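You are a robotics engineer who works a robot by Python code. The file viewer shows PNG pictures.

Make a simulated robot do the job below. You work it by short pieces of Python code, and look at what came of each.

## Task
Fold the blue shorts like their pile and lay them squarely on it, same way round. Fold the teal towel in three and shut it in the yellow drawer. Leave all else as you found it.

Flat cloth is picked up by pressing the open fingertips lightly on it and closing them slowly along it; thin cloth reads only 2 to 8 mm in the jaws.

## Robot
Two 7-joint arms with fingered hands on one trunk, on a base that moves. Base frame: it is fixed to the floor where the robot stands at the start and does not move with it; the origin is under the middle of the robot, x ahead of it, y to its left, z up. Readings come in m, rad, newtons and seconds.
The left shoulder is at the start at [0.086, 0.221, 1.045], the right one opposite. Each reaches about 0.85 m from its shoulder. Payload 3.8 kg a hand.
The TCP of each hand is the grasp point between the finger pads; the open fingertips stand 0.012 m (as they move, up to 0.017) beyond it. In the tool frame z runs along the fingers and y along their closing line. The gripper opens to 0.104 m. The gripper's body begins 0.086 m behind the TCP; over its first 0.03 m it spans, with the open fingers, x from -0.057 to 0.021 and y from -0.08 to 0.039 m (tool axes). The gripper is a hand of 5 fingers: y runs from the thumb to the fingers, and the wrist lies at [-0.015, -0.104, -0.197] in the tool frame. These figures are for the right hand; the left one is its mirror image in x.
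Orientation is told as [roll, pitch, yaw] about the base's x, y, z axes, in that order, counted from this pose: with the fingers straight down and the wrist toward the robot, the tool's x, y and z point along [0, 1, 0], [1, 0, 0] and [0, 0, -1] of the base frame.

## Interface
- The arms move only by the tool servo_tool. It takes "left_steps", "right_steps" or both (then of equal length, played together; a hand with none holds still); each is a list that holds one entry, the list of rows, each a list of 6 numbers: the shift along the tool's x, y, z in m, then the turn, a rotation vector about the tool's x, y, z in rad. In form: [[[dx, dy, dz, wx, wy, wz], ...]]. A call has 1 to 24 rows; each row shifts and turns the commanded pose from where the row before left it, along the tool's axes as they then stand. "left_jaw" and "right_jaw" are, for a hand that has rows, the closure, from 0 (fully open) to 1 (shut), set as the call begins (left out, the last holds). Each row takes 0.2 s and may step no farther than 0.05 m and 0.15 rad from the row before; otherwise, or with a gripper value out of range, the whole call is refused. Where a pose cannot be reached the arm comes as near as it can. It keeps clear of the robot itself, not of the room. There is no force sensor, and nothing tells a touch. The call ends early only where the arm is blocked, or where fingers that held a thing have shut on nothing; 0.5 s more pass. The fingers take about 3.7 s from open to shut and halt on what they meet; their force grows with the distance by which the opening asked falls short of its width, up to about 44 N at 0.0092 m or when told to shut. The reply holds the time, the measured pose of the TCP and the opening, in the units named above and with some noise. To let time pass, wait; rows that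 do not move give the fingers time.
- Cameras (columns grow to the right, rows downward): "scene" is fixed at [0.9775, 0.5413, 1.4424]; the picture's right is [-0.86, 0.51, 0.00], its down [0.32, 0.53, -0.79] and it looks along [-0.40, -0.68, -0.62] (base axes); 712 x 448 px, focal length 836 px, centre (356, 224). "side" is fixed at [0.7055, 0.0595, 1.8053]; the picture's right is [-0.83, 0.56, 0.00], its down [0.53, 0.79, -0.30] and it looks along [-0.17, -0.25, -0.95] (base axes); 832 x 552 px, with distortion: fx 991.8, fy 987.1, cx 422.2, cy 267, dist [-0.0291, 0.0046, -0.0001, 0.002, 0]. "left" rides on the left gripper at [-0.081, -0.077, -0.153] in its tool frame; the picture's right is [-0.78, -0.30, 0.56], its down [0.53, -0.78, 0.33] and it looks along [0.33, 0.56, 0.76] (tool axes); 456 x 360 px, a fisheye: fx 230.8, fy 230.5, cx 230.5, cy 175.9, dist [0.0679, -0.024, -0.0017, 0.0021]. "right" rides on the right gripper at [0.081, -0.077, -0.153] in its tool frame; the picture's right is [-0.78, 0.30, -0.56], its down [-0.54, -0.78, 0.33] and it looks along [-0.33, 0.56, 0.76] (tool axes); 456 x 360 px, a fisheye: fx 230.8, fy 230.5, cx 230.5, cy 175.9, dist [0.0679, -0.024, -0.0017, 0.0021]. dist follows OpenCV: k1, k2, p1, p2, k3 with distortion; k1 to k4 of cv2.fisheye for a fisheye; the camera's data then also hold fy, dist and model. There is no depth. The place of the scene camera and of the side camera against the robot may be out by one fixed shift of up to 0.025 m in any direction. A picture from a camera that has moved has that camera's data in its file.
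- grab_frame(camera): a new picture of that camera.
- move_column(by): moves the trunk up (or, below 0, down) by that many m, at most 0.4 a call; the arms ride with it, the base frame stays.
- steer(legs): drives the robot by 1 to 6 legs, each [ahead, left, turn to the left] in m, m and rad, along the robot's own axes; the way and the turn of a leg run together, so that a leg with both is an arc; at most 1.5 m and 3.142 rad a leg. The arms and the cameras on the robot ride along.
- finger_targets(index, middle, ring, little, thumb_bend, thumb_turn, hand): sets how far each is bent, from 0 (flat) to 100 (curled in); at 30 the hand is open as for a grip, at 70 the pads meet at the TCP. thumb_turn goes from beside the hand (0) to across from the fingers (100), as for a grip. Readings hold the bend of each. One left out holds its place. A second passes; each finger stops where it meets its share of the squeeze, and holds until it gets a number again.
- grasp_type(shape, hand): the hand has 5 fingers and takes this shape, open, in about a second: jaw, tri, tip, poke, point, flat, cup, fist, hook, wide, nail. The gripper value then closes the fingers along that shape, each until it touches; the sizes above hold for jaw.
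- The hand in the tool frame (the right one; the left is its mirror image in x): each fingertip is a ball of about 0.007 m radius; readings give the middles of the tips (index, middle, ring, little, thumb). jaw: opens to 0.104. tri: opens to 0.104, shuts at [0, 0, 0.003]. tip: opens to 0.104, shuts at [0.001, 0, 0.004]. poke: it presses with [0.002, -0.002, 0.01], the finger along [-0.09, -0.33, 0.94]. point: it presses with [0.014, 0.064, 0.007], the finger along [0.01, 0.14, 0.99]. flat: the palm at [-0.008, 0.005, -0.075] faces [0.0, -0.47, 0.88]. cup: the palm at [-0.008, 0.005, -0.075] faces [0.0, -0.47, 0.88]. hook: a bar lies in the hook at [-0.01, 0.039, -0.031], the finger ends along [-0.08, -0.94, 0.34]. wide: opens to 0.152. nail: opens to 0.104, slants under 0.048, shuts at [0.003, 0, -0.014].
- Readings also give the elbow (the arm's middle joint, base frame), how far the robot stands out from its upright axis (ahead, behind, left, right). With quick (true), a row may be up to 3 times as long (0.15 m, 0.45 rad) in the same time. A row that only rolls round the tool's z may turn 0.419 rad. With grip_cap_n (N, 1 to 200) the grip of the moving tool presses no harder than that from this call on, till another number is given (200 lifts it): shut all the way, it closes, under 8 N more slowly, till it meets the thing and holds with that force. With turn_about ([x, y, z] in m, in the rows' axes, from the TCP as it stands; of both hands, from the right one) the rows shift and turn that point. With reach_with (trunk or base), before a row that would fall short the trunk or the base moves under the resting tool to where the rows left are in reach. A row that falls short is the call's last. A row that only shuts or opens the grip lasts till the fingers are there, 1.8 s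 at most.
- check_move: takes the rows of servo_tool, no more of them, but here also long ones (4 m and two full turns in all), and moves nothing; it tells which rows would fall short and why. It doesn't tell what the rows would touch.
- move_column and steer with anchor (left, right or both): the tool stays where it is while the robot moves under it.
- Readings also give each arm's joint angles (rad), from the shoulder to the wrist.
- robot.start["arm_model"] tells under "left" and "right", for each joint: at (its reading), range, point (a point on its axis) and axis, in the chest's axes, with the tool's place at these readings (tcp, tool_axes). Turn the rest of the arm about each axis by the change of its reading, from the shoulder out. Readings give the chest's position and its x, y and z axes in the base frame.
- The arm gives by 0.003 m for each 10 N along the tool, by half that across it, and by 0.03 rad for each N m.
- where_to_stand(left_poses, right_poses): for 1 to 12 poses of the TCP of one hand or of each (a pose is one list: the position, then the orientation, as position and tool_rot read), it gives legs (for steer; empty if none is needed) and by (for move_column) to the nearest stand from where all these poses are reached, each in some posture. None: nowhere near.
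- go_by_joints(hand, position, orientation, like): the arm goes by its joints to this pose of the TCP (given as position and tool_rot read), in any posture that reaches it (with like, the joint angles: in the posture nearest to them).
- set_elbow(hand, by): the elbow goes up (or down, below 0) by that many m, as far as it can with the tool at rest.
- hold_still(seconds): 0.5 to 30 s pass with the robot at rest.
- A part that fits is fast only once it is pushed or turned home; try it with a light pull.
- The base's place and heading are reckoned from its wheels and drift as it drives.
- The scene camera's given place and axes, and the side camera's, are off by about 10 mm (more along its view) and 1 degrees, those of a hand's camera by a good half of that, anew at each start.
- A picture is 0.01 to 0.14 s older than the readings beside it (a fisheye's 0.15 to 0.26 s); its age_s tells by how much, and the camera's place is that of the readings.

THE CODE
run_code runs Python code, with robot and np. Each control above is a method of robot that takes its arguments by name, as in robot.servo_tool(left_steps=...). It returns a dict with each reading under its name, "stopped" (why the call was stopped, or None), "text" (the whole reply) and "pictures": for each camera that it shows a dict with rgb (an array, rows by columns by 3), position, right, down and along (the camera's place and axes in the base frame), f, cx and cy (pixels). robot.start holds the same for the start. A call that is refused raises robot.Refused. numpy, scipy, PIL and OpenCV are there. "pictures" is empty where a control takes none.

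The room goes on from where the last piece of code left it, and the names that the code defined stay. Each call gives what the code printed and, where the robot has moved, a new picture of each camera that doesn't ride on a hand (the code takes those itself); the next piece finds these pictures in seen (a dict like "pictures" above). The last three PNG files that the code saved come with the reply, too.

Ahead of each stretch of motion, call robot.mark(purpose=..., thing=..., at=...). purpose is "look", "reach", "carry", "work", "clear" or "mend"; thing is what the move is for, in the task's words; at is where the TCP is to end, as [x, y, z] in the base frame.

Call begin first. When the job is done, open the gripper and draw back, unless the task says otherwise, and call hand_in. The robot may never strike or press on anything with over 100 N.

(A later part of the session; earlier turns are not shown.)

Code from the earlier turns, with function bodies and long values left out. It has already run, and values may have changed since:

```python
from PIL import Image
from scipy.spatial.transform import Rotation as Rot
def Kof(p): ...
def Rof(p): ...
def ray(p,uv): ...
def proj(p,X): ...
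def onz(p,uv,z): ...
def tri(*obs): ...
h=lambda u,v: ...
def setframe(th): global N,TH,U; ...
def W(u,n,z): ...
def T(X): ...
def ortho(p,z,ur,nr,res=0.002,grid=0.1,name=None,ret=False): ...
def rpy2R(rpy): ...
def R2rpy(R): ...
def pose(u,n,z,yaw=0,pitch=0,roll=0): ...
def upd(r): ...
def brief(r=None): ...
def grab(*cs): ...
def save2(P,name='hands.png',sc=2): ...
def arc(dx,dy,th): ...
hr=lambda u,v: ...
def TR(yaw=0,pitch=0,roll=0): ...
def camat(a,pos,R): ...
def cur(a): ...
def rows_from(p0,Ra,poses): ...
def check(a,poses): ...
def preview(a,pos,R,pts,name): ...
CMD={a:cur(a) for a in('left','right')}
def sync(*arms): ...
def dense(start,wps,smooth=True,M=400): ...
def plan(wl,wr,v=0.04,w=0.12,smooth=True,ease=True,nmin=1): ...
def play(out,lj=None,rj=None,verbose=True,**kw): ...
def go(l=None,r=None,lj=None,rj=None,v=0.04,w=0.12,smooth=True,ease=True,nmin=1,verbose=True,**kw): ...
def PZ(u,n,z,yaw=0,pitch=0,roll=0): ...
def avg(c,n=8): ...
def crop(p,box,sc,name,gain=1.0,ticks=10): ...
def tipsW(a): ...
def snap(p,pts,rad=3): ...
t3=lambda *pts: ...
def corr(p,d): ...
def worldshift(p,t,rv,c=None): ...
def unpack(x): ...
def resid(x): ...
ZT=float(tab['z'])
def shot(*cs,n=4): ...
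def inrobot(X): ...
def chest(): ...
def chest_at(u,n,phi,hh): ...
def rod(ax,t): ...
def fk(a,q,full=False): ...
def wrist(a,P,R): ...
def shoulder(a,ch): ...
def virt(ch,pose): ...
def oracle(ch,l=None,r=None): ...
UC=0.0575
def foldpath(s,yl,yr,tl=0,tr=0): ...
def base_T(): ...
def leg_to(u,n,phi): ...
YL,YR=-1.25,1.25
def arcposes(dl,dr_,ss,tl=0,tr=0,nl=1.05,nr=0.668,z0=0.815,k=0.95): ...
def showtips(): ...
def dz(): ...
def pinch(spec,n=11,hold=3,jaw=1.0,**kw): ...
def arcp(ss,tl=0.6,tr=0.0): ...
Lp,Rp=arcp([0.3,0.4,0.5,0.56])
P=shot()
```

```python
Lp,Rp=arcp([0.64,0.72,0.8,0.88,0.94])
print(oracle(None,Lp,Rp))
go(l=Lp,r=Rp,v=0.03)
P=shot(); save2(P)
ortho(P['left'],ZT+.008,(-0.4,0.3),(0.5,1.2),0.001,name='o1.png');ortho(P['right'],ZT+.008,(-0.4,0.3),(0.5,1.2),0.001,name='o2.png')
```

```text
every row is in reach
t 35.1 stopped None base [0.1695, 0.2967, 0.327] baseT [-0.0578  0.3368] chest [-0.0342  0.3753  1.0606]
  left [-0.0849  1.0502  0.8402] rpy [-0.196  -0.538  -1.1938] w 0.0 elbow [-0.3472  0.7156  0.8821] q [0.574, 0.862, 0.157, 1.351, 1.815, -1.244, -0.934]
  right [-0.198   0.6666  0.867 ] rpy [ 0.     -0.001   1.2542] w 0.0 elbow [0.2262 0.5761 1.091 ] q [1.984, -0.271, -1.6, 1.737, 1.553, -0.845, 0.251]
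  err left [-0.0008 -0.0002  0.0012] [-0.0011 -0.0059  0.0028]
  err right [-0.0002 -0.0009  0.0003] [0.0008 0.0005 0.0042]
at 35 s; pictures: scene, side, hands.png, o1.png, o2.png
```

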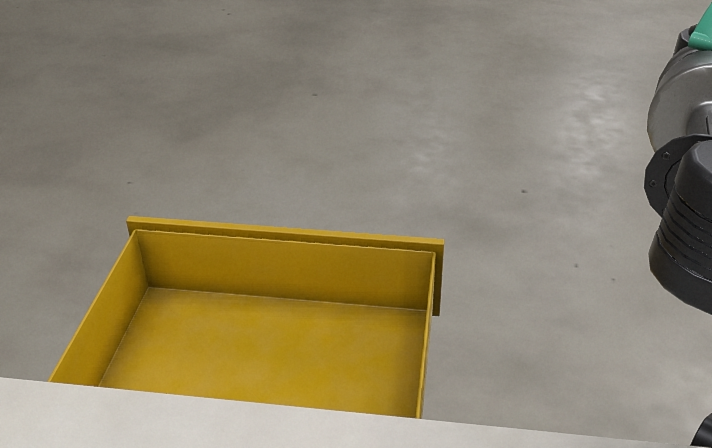

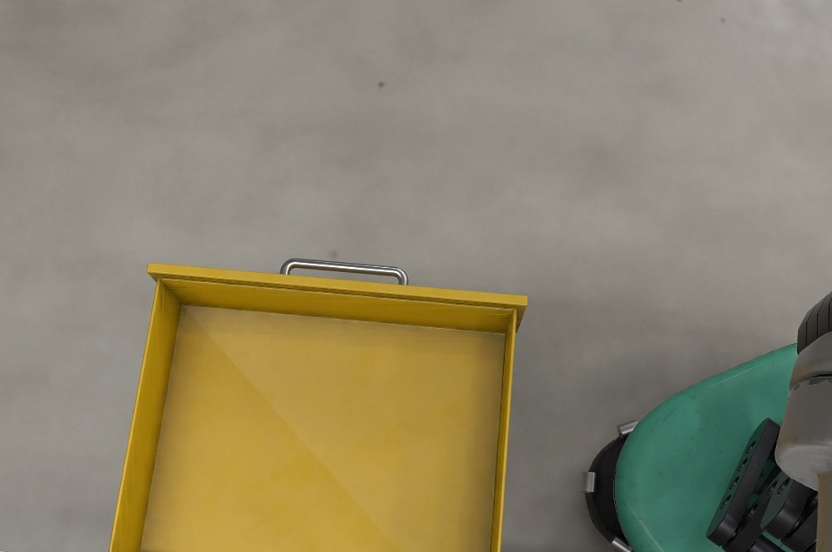

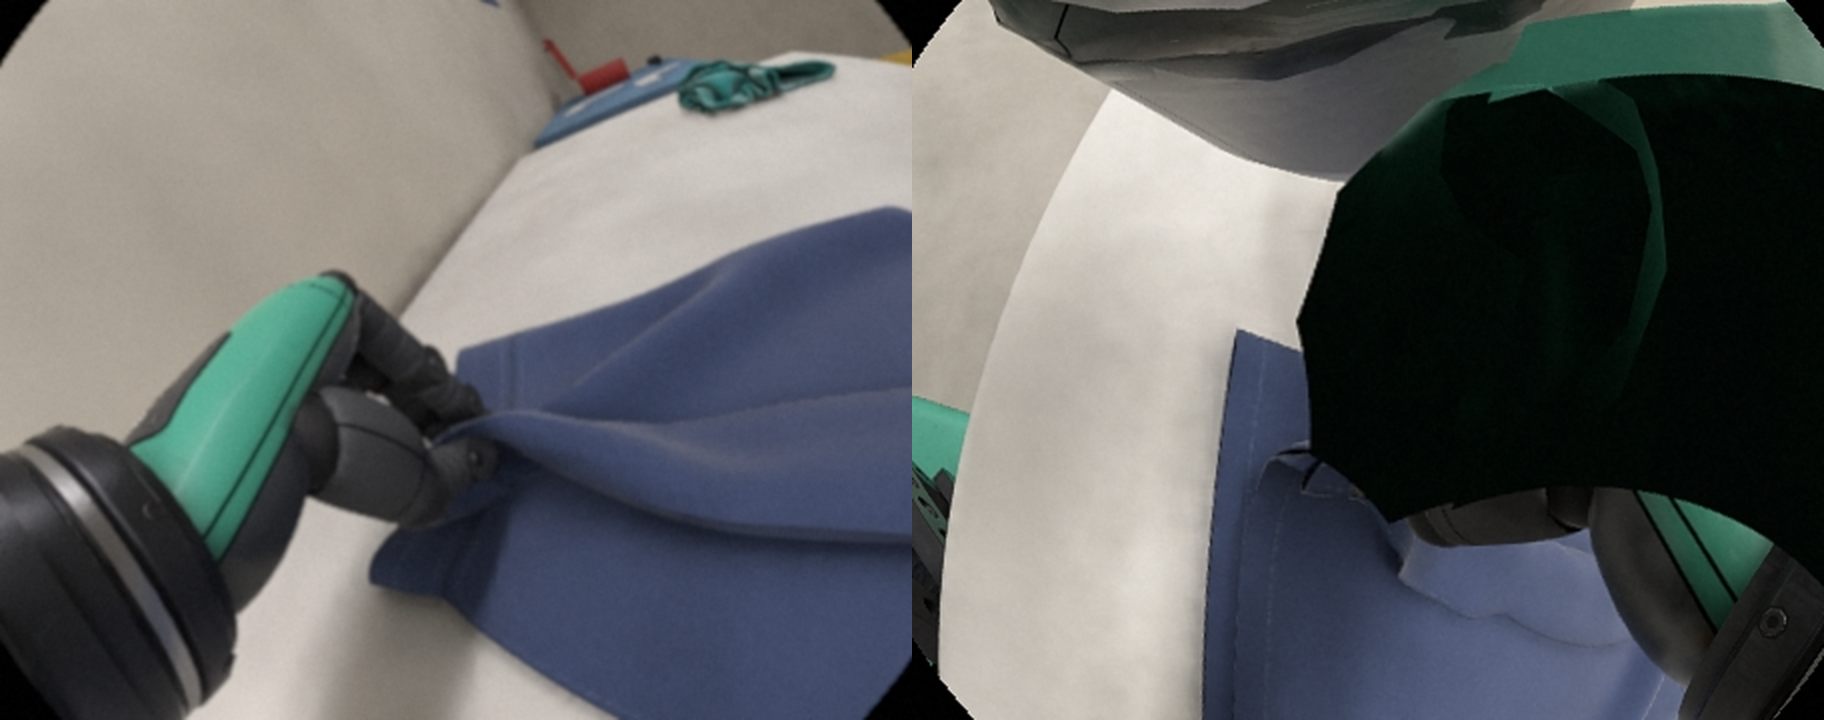

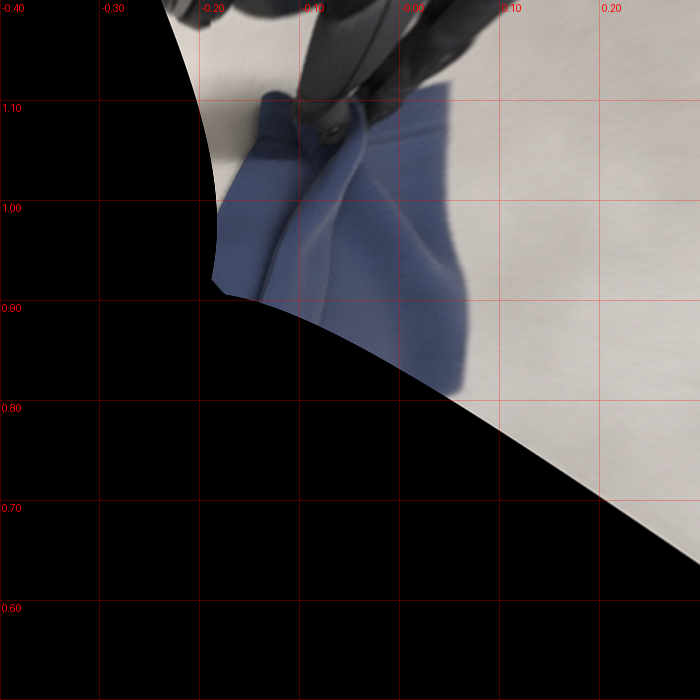

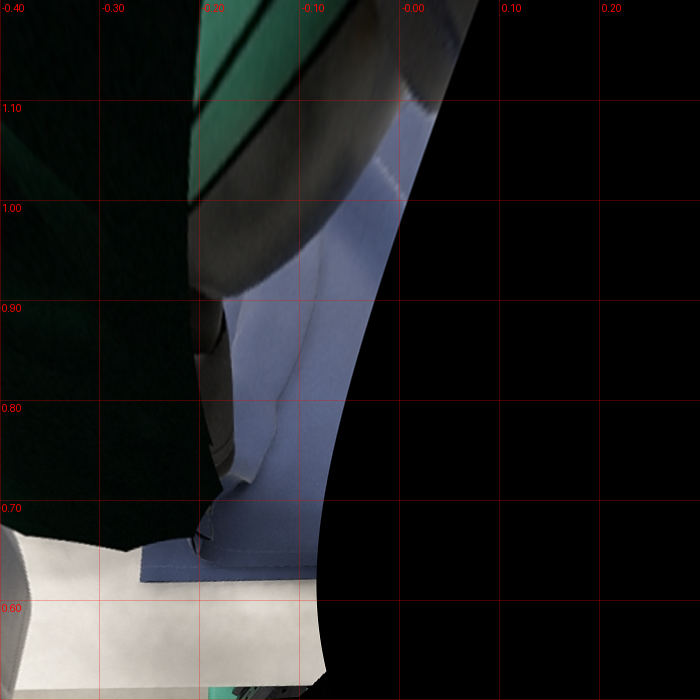

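```python
ch=chest_at(-0.21,0.295,-0.4,1.06)
for a in CMD: print(a,np.linalg.norm(wrist(a,*CMD[a])-shoulder(a,ch)))
print(oracle(ch,[CMD['left'],(W(-0.15,1.05,0.826),CMD['left'][1])],[CMD['right'],PZ(-0.28,0.667,0.826,YR)]))
r=upd(robot.steer(legs=[leg_to(-0.21,0.295,-0.4)],anchor='both')); brief(); 
for a in CMD: print(T(cur(a)[0]-CMD[a][0]))
P=shot(); save2(P)
ortho(P['left'],ZT+.008,(-0.4,0.3),(0.5,1.2),0.001,name='o1.png');ortho(P['right'],ZT+.008,(-0.4,0.3),(0.5,1.2),0.001,name='o2.png')
```

```text
left 0.5925874940337902
right 0.3835224085853439
every row is in reach
t 39.3 stopped None base [0.0256, 0.362, 0.485] baseT [-0.2104  0.2957] chest [-0.1916  0.3384  1.0607]
  left [-0.0834  1.0519  0.8401] rpy [-0.196  -0.534  -1.1958] w 0.0 elbow [-0.3792  0.7215  0.917 ] q [1.223, 0.386, -0.307, 0.843, 1.525, -1.134, -0.976]
  right [-0.1969  0.6684  0.8668] rpy [-0.002   0.002   1.2562] w 0.0 elbow [0.2078 0.517  1.0779] q [1.934, 0.365, -1.616, 2.016, 1.66, -0.878, -0.014]
[0.0007 0.0015 0.0011]
[0.0009 0.0009 0.0001]
at 39 s; pictures: scene, side, hands.png, o1.png, o2.png
```

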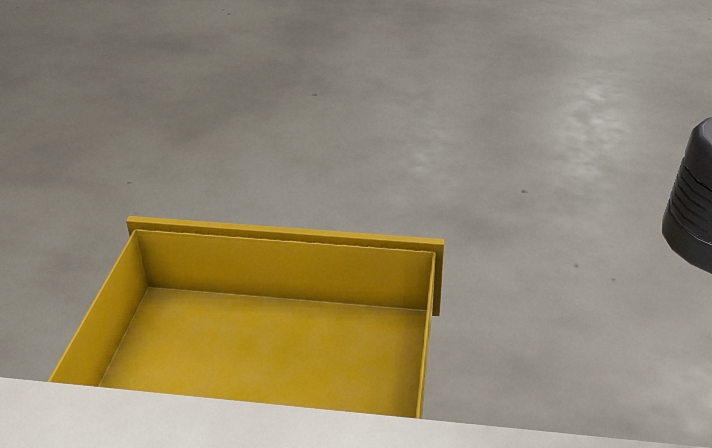

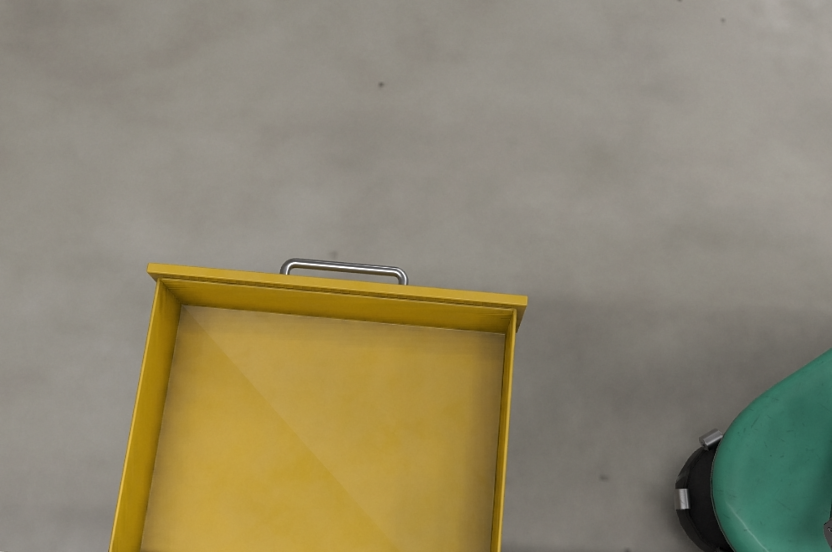

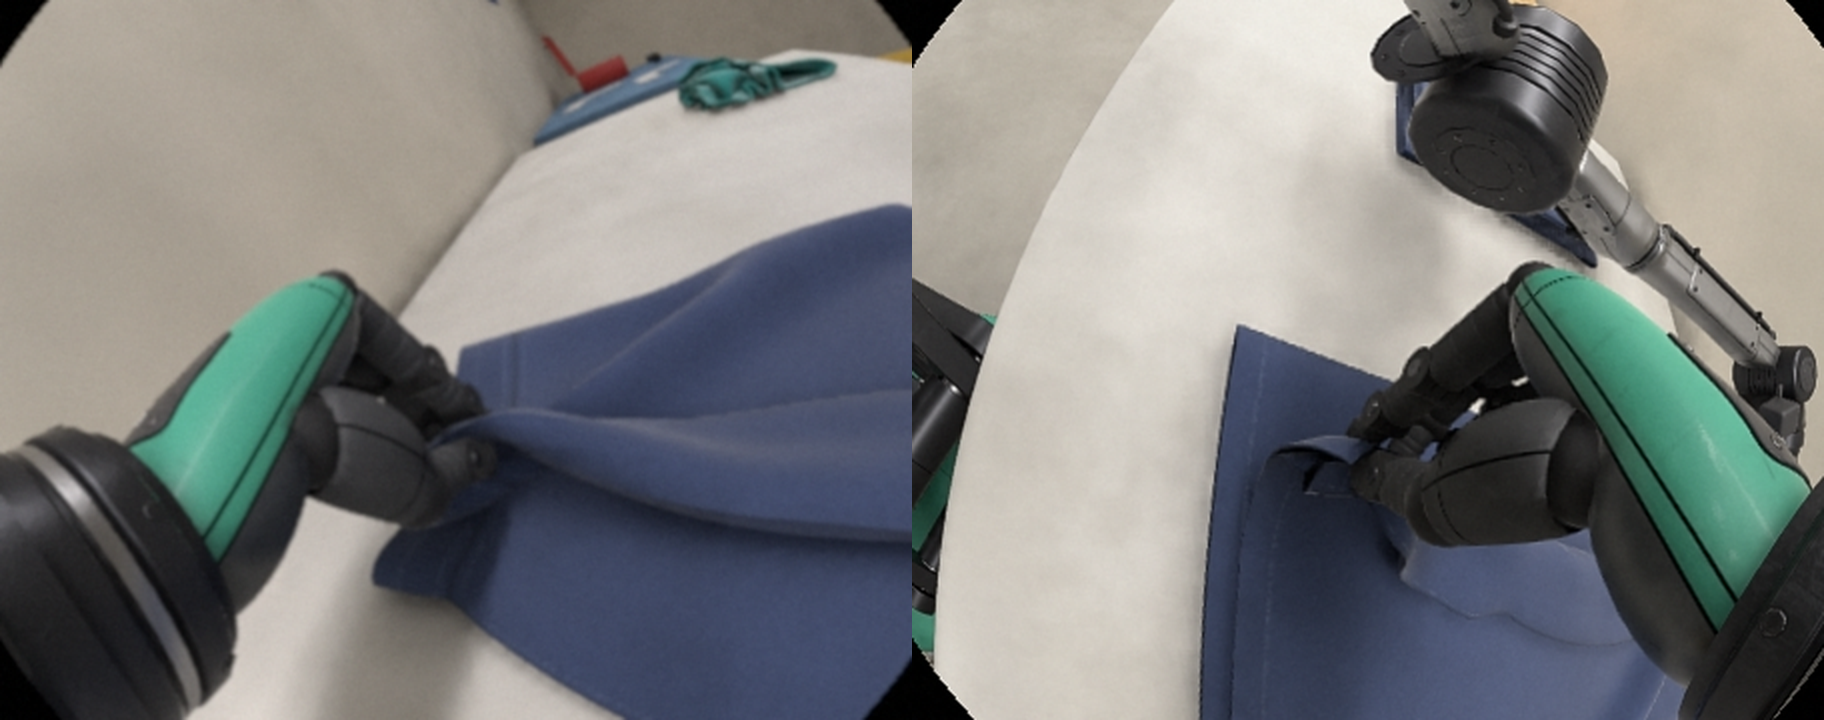

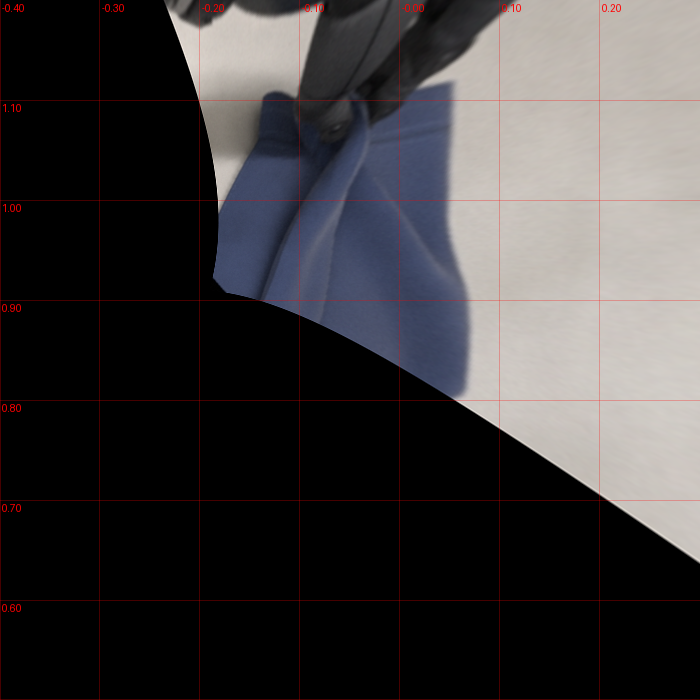

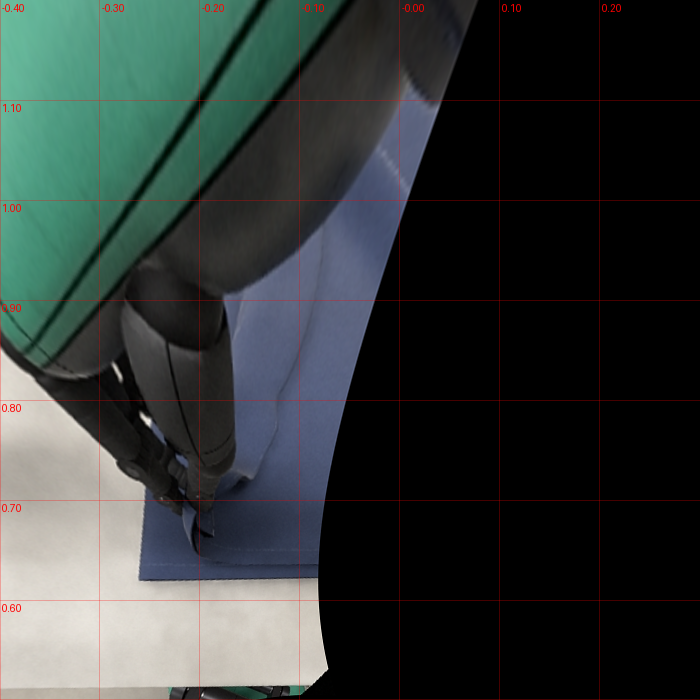

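```python
def tilt(R,ax,ang): return Rot.from_rotvec(ax*ang).as_matrix()@R
Lq=(W(-0.088,1.05,0.832),tilt(TR(YL),-N,0.75)); Rq=(W(-0.200,0.664,0.838),tilt(TR(YR),-N,0.55))
Lq2=(W(-0.105,1.05,0.845),Lq[1]); Rq2=(W(-0.222,0.664,0.845),Rq[1])
print(oracle(None,[Lq,Lq2],[Rq,Rq2]))
go(l=[Lq],r=[Rq],v=0.015)
robot.mark(purpose='clear',thing='blue shorts',at=list(Rq2[0]))
go(l=[Lq2],r=[Rq2],lj=0.65,rj=0.6,nmin=8); showtips()
P=shot(); save2(P)
ortho(P['left'],ZT+.012,(-0.4,0.3),(0.5,1.2),0.001,name='o1.png');ortho(P['right'],ZT+.012,(-0.4,0.3),(0.5,1.2),0.001,name='o2.png')
```

```text
every row is in reach
t 41.0 stopped None base [0.0256, 0.362, 0.485] baseT [-0.2104  0.2957] chest [-0.1915  0.3385  1.0614]
  left [-0.0874  1.0523  0.8333] rpy [-0.286  -0.707  -1.1458] w 0.0 elbow [-0.3764  0.7134  0.903 ] q [1.162, 0.353, -0.18, 0.77, 1.672, -1.138, -1.154]
  right [-0.1991  0.6644  0.8383] rpy [-0.192   0.522   1.2022] w 0.0 elbow [0.0979 0.5626 1.125 ] q [2.103, -0.047, -1.723, 1.801, 1.62, -1.258, 0.141]
  err left [0.0006 0.0023 0.0013] [-0.0011 -0.0034 -0.0015]
  err right [0.0009 0.0004 0.0003] [-0.0022 -0.0022  0.0036]
t 43.1 stopped None base [0.0255, 0.362, 0.485] baseT [-0.2105  0.2956] chest [-0.1915  0.3386  1.0614]
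  left [-0.1044  1.0521  0.846 ] rpy [-0.286  -0.707  -1.1458] w 0.0367 elbow [-0.3887  0.7124  0.902 ] q [1.147, 0.389, -0.169, 0.826, 1.676, -1.162, -1.112]
  right [-0.2206  0.6644  0.8453] rpy [-0.192   0.518   1.2012] w 0.0426 elbow [0.0859 0.5734 1.081 ] q [1.934, -0.098, -1.59, 1.749, 1.485, -1.429, 0.15]
  err left [0.0006 0.0021 0.001 ] [-0.0011 -0.0034 -0.0015]
  err right [0.0014 0.0004 0.0003] [ 0.0013 -0.0003  0.0026]
left [56.0, 56.0, 56.0, 56.0, 56.0, 100.0] 
 [[-0.0831, 1.0546, 0.8607], [-0.0857, 1.0696, 0.8573], [-0.0925, 1.0877, 0.8566], [-0.1029, 1.1017, 0.8634], [-0.1203, 1.0436, 0.8271]]
right [54.0, 54.0, 54.0, 54.0, 53.0, 100.0] 
 [[-0.2425, 0.6672, 0.8273], [-0.2386, 0.6841, 0.8301], [-0.2368, 0.7004, 0.836], [-0.2403, 0.7138, 0.8476], [-0.1952, 0.655, 0.8572]]
at 43 s; pictures: scene, side, hands.png, o1.png, o2.png
```

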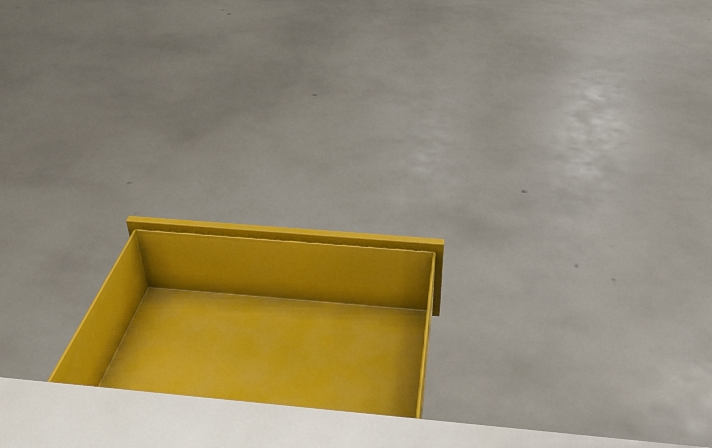

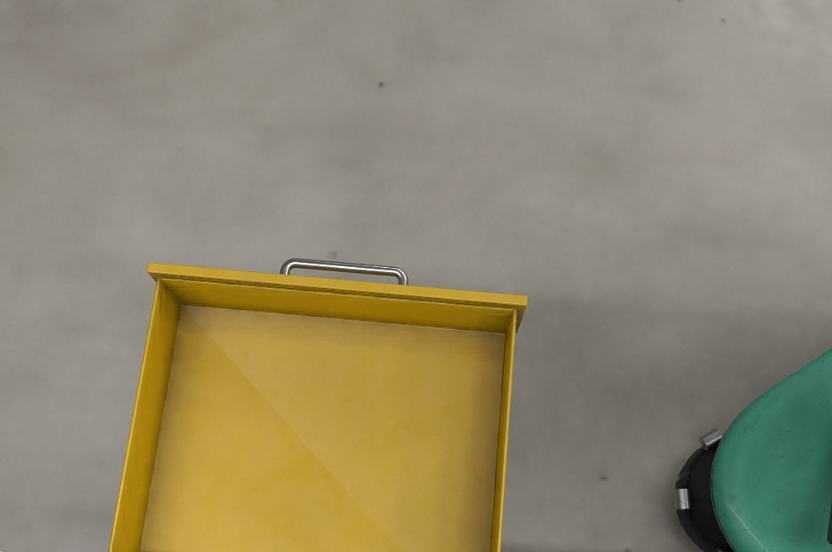

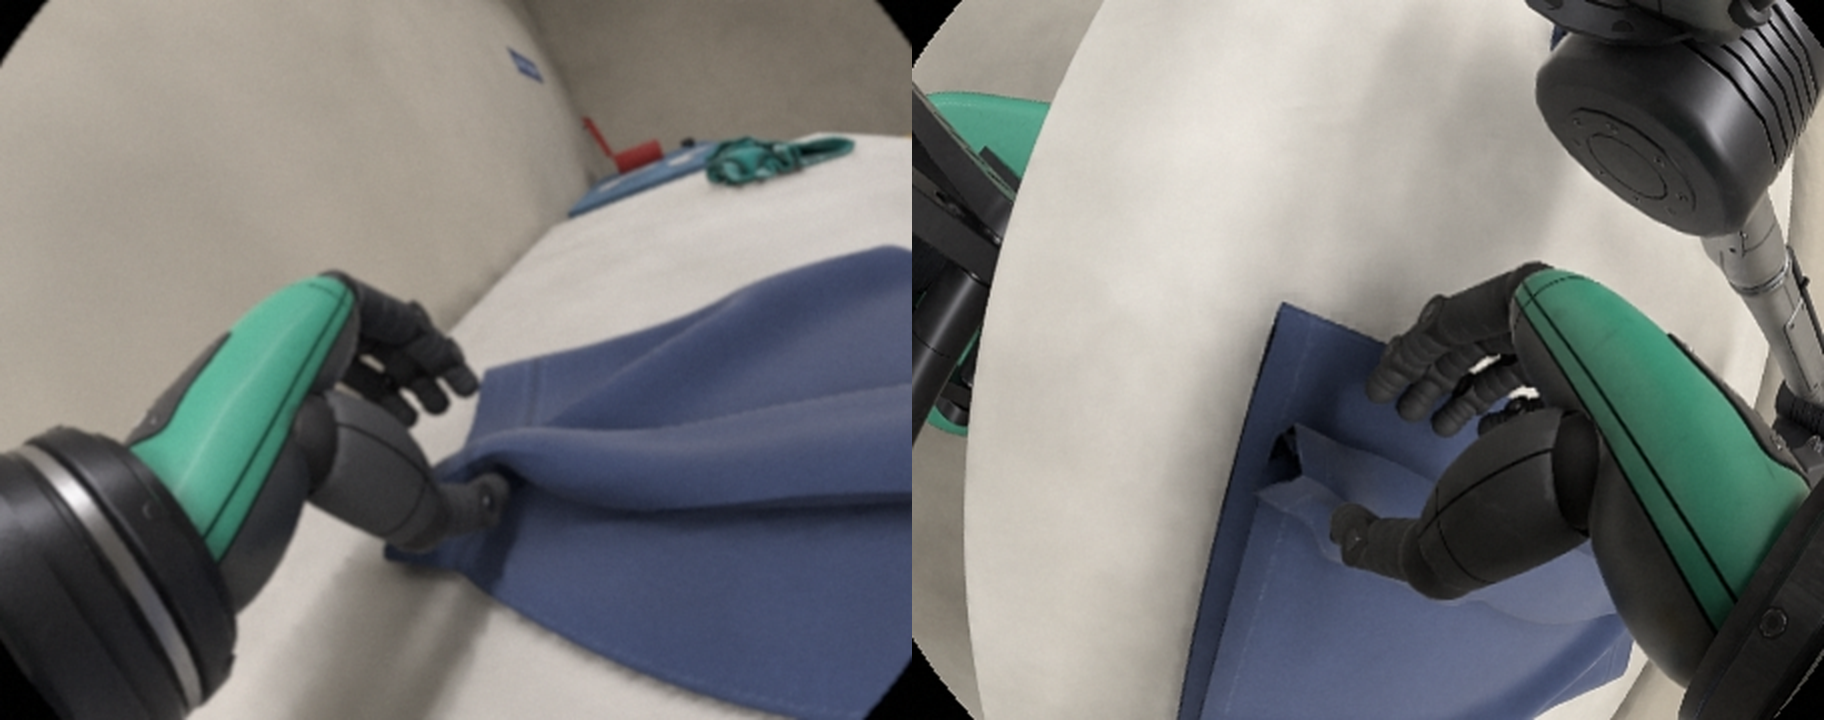

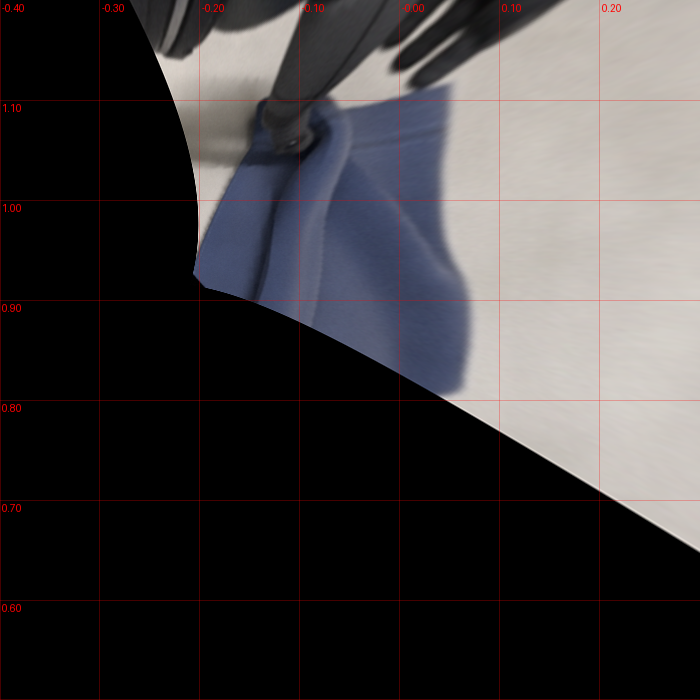

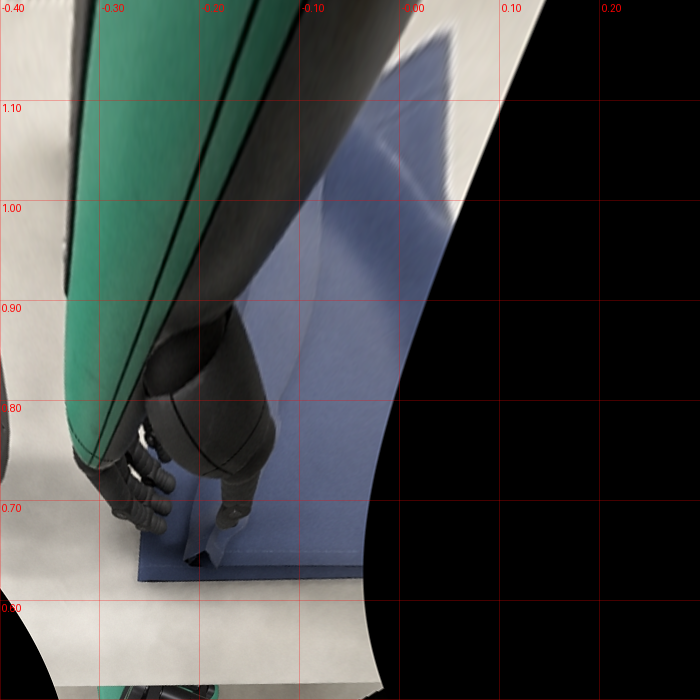

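```python
Lw=[(W(-0.16,1.05,0.85),CMD['left'][1]),PZ(-0.22,1.0,0.97,-0.9,-0.1)]
Rw=[(W(-0.19,0.664,0.885),tilt(TR(YR),-N,0.35)),PZ(-0.07,0.70,0.92,1.2)]
print(oracle(None,Lw,Rw))
robot.mark(purpose='clear',thing='blue shorts',at=list(Rw[-1][0]))
go(l=Lw,r=Rw,v=0.03)
P=shot(); save2(P)
ortho(P['left'],ZT+.012,(-0.4,0.3),(0.5,1.2),0.001,name='o1.png');ortho(P['right'],ZT+.012,(-0.4,0.3),(0.5,1.2),0.001,name='o2.png')
```

```text
every row is in reach
t 45.6 stopped None base [0.0255, 0.362, 0.485] baseT [-0.2105  0.2956] chest [-0.1916  0.3388  1.0609]
  left [-0.2196  1.0014  0.9707] rpy [ 0.002  -0.106  -0.8978] w 0.0367 elbow [-0.4843  0.7203  0.963 ] q [1.29, 0.784, -0.412, 1.529, 1.157, -1.499, -0.129]
  right [-0.0689  0.7014  0.9205] rpy [0.     0.004  1.2052] w 0.0426 elbow [0.2639 0.4596 1.031 ] q [1.716, 0.635, -1.25, 1.957, 1.77, -1.223, -0.309]
  err left [0.0004 0.0014 0.0007] [ 0.0019 -0.006   0.0024]
  err right [0.0011 0.0014 0.0005] [-0.0035 -0.002   0.0052]
at 46 s; pictures: scene, side, hands.png, o1.png, o2.png
```

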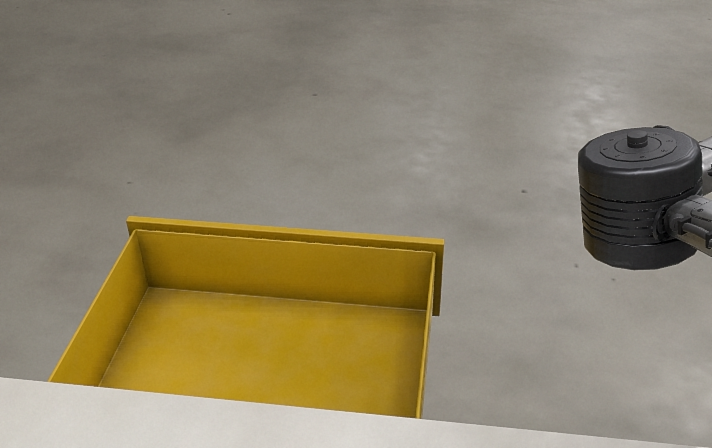

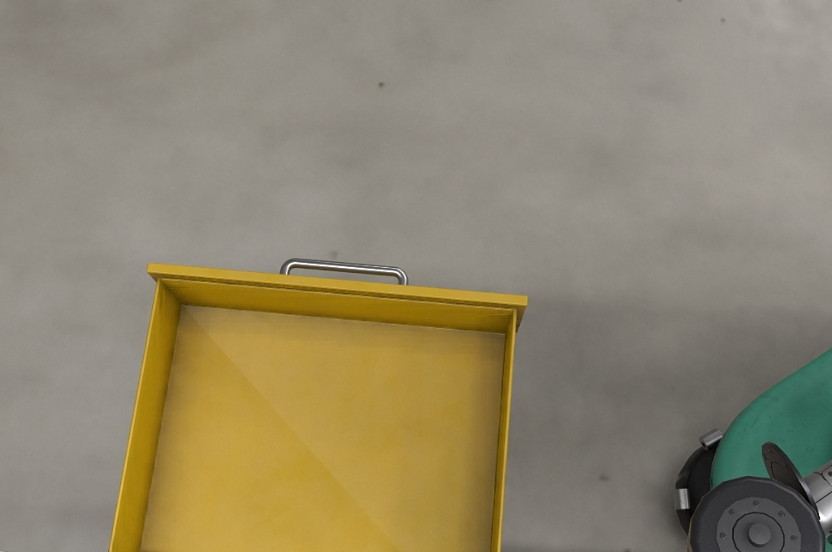

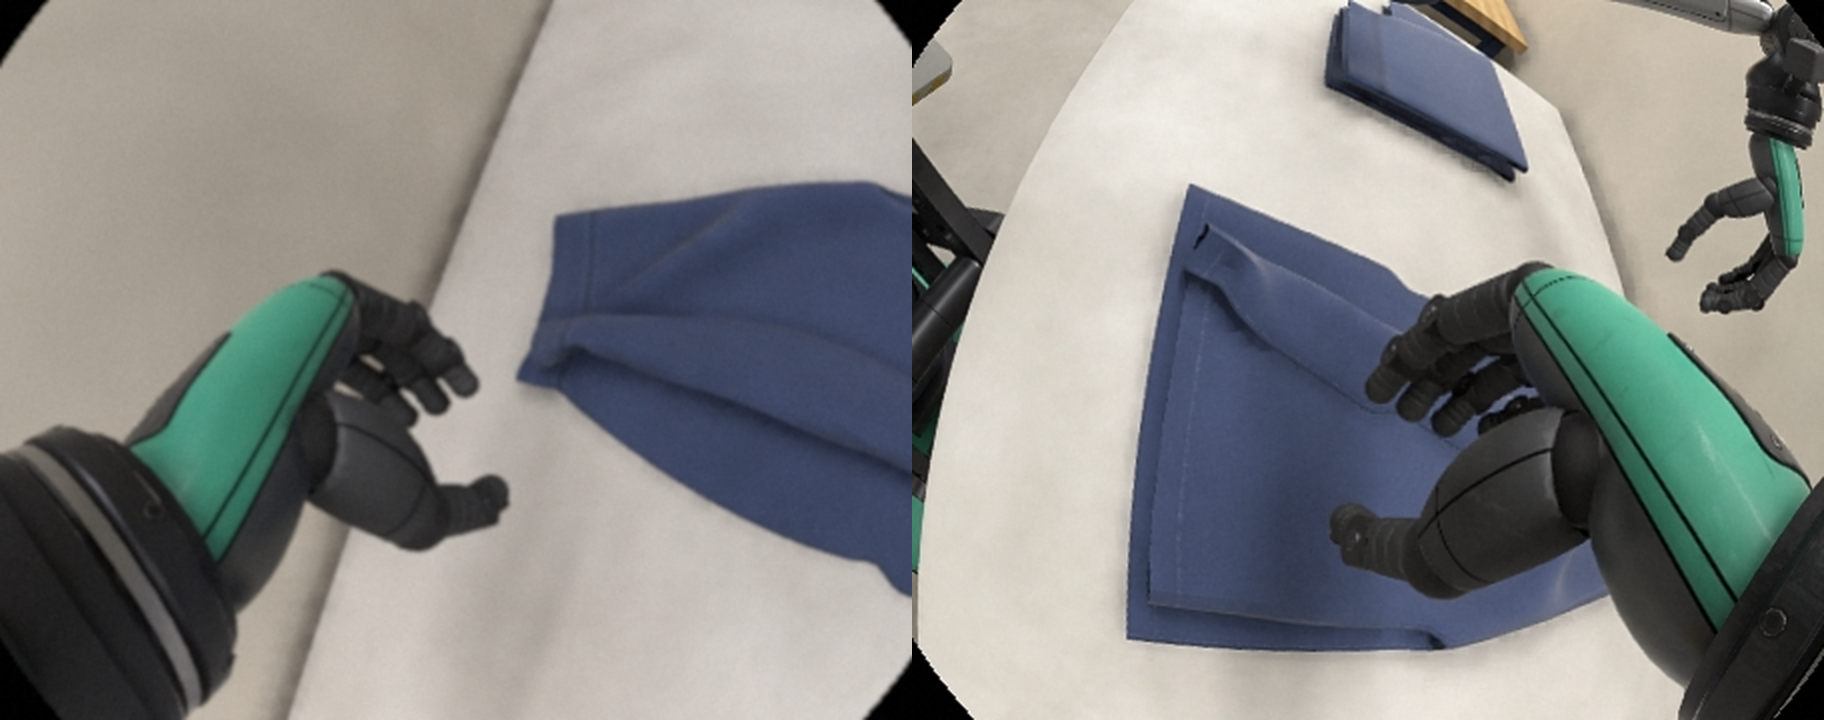

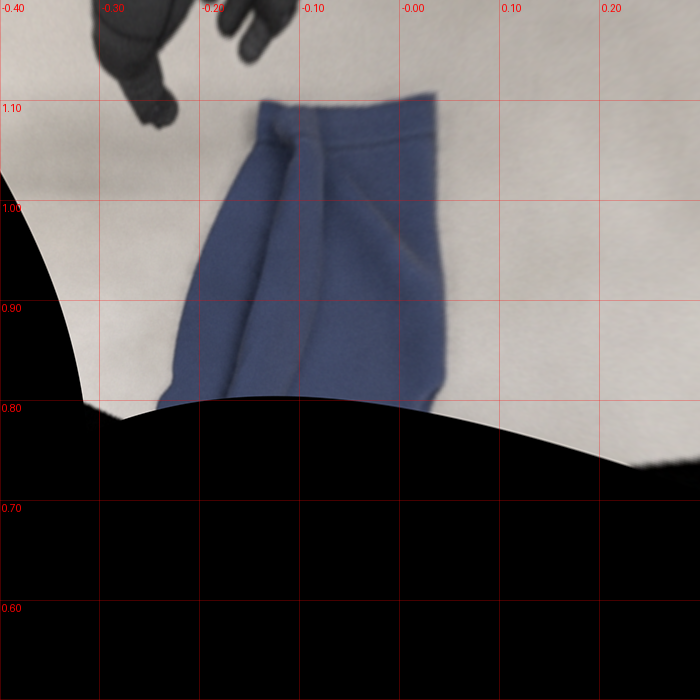

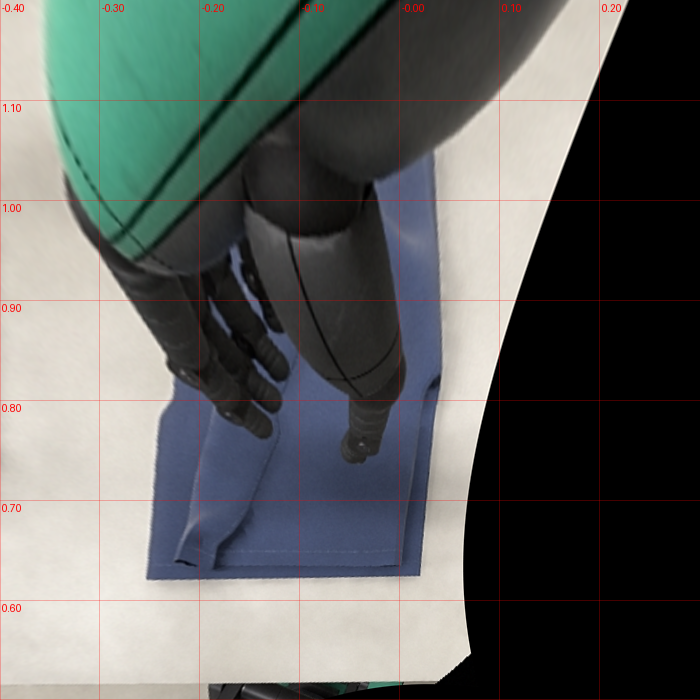

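```python
Rb=tilt(TR(1.4),-N,0.15)
way=[(W(-0.06,0.755,0.85),Rb),(W(-0.075,0.755,0.830),Rb),(W(-0.12,0.755,0.830),Rb),(W(-0.20,0.755,0.830),Rb),(W(-0.245,0.755,0.831),Rb),(W(-0.26,0.755,0.87),Rb)]
print(oracle(None,None,way))
robot.mark(purpose='mend',thing='blue shorts',at=list(way[-1][0]))
go(r=way[:4],v=0.018); showtips()
P=shot(); save2(P)
```

```text
every row is in reach
t 49.1 stopped None base [0.0255, 0.362, 0.485] baseT [-0.2105  0.2956] chest [-0.1915  0.3385  1.0614]
  left [-0.2194  1.0019  0.9712] rpy [ 0.002  -0.106  -0.8978] w 0.0367 elbow [-0.4845  0.7203  0.9639] q [1.29, 0.784, -0.412, 1.525, 1.159, -1.499, -0.133]
  right [-0.1995  0.756   0.8304] rpy [-0.026   0.148   1.4042] w 0.0423 elbow [0.1378 0.5563 1.011 ] q [1.677, 0.087, -1.44, 1.524, 1.585, -1.21, -0.422]
  err right [0.0005 0.001  0.0004] [ 0.0001 -0.0004  0.0062]
left [56.0, 56.0, 56.0, 56.0, 56.0, 100.0] 
 [[-0.196, 1.0132, 0.97], [-0.2051, 1.0259, 0.9694], [-0.2169, 1.0407, 0.9736], [-0.2255, 1.052, 0.9859], [-0.2391, 0.9857, 0.9656]]
right [54.0, 54.0, 54.0, 54.0, 53.0, 100.0] 
 [[-0.2259, 0.7551, 0.8228], [-0.2247, 0.7719, 0.823], [-0.2232, 0.7887, 0.8272], [-0.224, 0.8024, 0.839], [-0.1703, 0.751, 0.8317]]
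at 49 s; pictures: scene, side, hands.png
```

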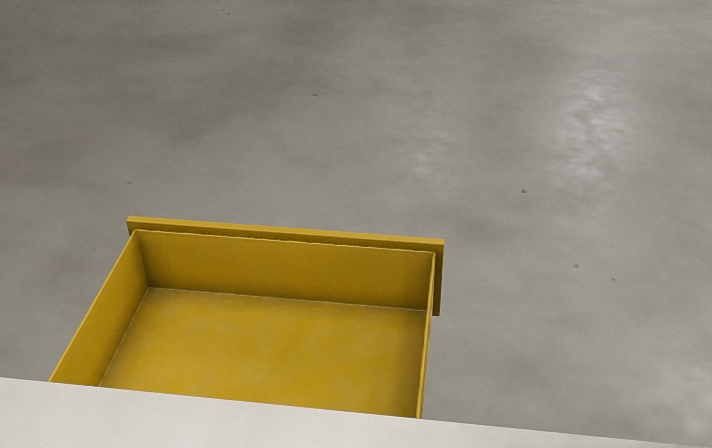

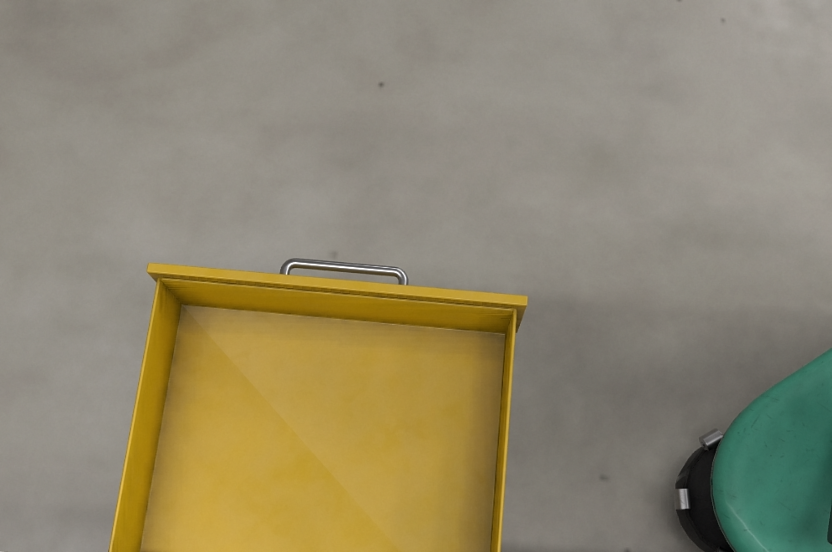

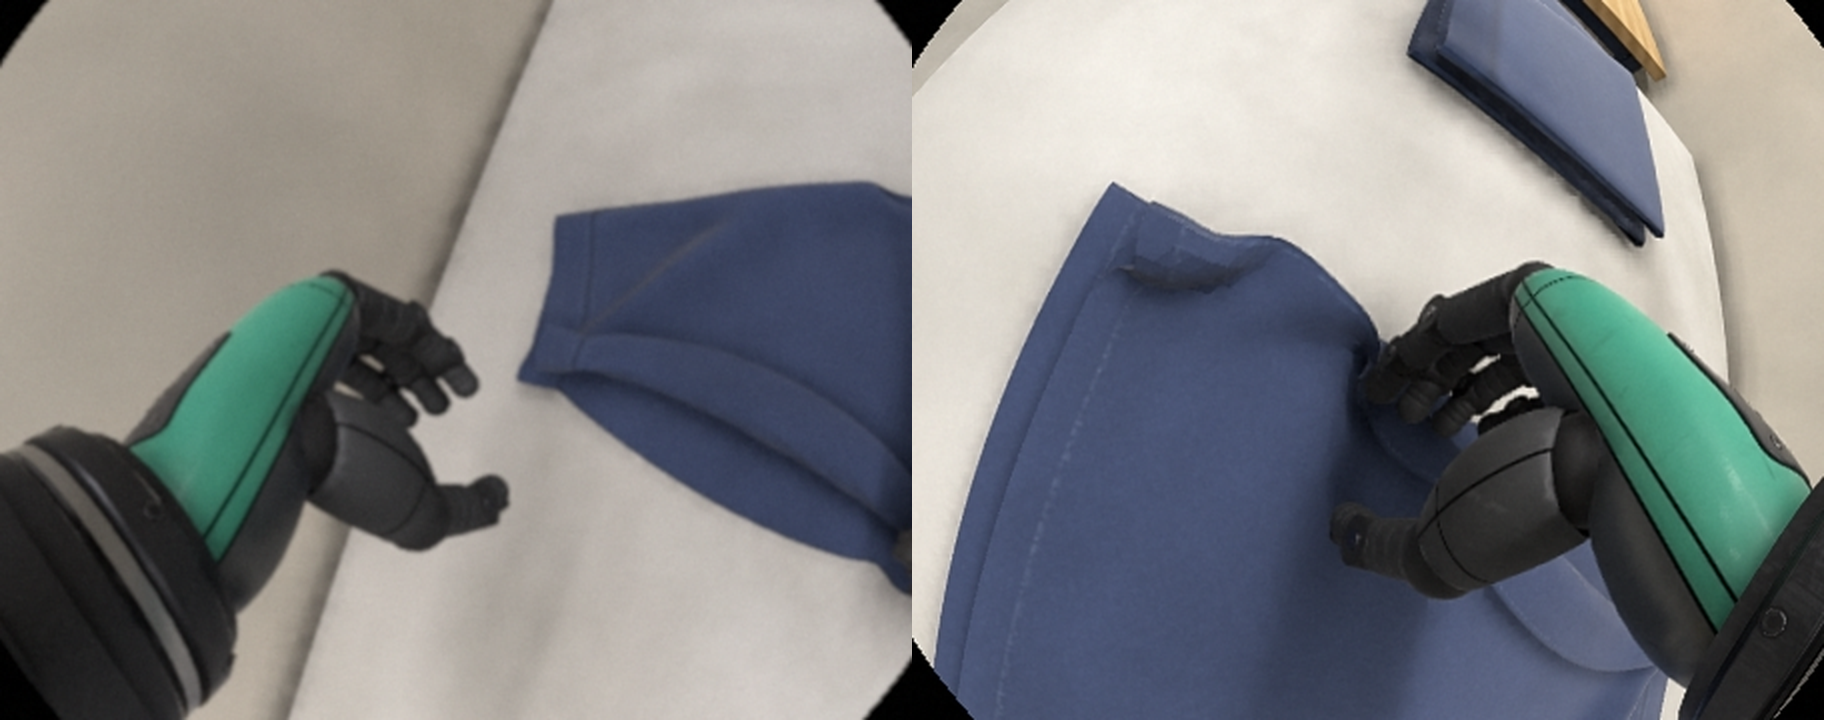

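```python
way=[(W(-0.235,0.755,0.828),Rb),(W(-0.262,0.755,0.828),Rb),(W(-0.27,0.755,0.87),Rb),PZ(-0.16,0.72,0.93,1.3)]
print(oracle(None,None,way))
go(r=way,v=0.022)
def look(z=None,ur=(-0.4,0.3),nr=(0.5,1.2),res=0.001):
    global P
    P=shot(); save2(P); z=z or ZT+.012
    a=np.array(ortho(P['left'],z,ur,nr,res)); b=np.array(ortho(P['right'],z,ur,nr,res)); Image.fromarray(np.hstack([a,b])).save('o.png')
look()
```

```text
every row is in reach
t 52.0 stopped None base [0.0255, 0.362, 0.485] baseT [-0.2105  0.2956] chest [-0.1917  0.3389  1.061 ]
  left [-0.2198  1.002   0.9707] rpy [ 0.     -0.106  -0.8978] w 0.0367 elbow [-0.4866  0.7199  0.9661] q [1.297, 0.794, -0.426, 1.525, 1.171, -1.491, -0.129]
  right [-0.1599  0.7205  0.9305] rpy [-0.003   0.002   1.3072] w 0.0428 elbow [0.2059 0.5207 1.053 ] q [1.813, 0.351, -1.335, 1.792, 1.773, -1.175, -0.279]
  err right [0.0001 0.0005 0.0005] [ 0.0001 -0.0036  0.0072]
at 52 s; pictures: scene, side, hands.png, o.png
```

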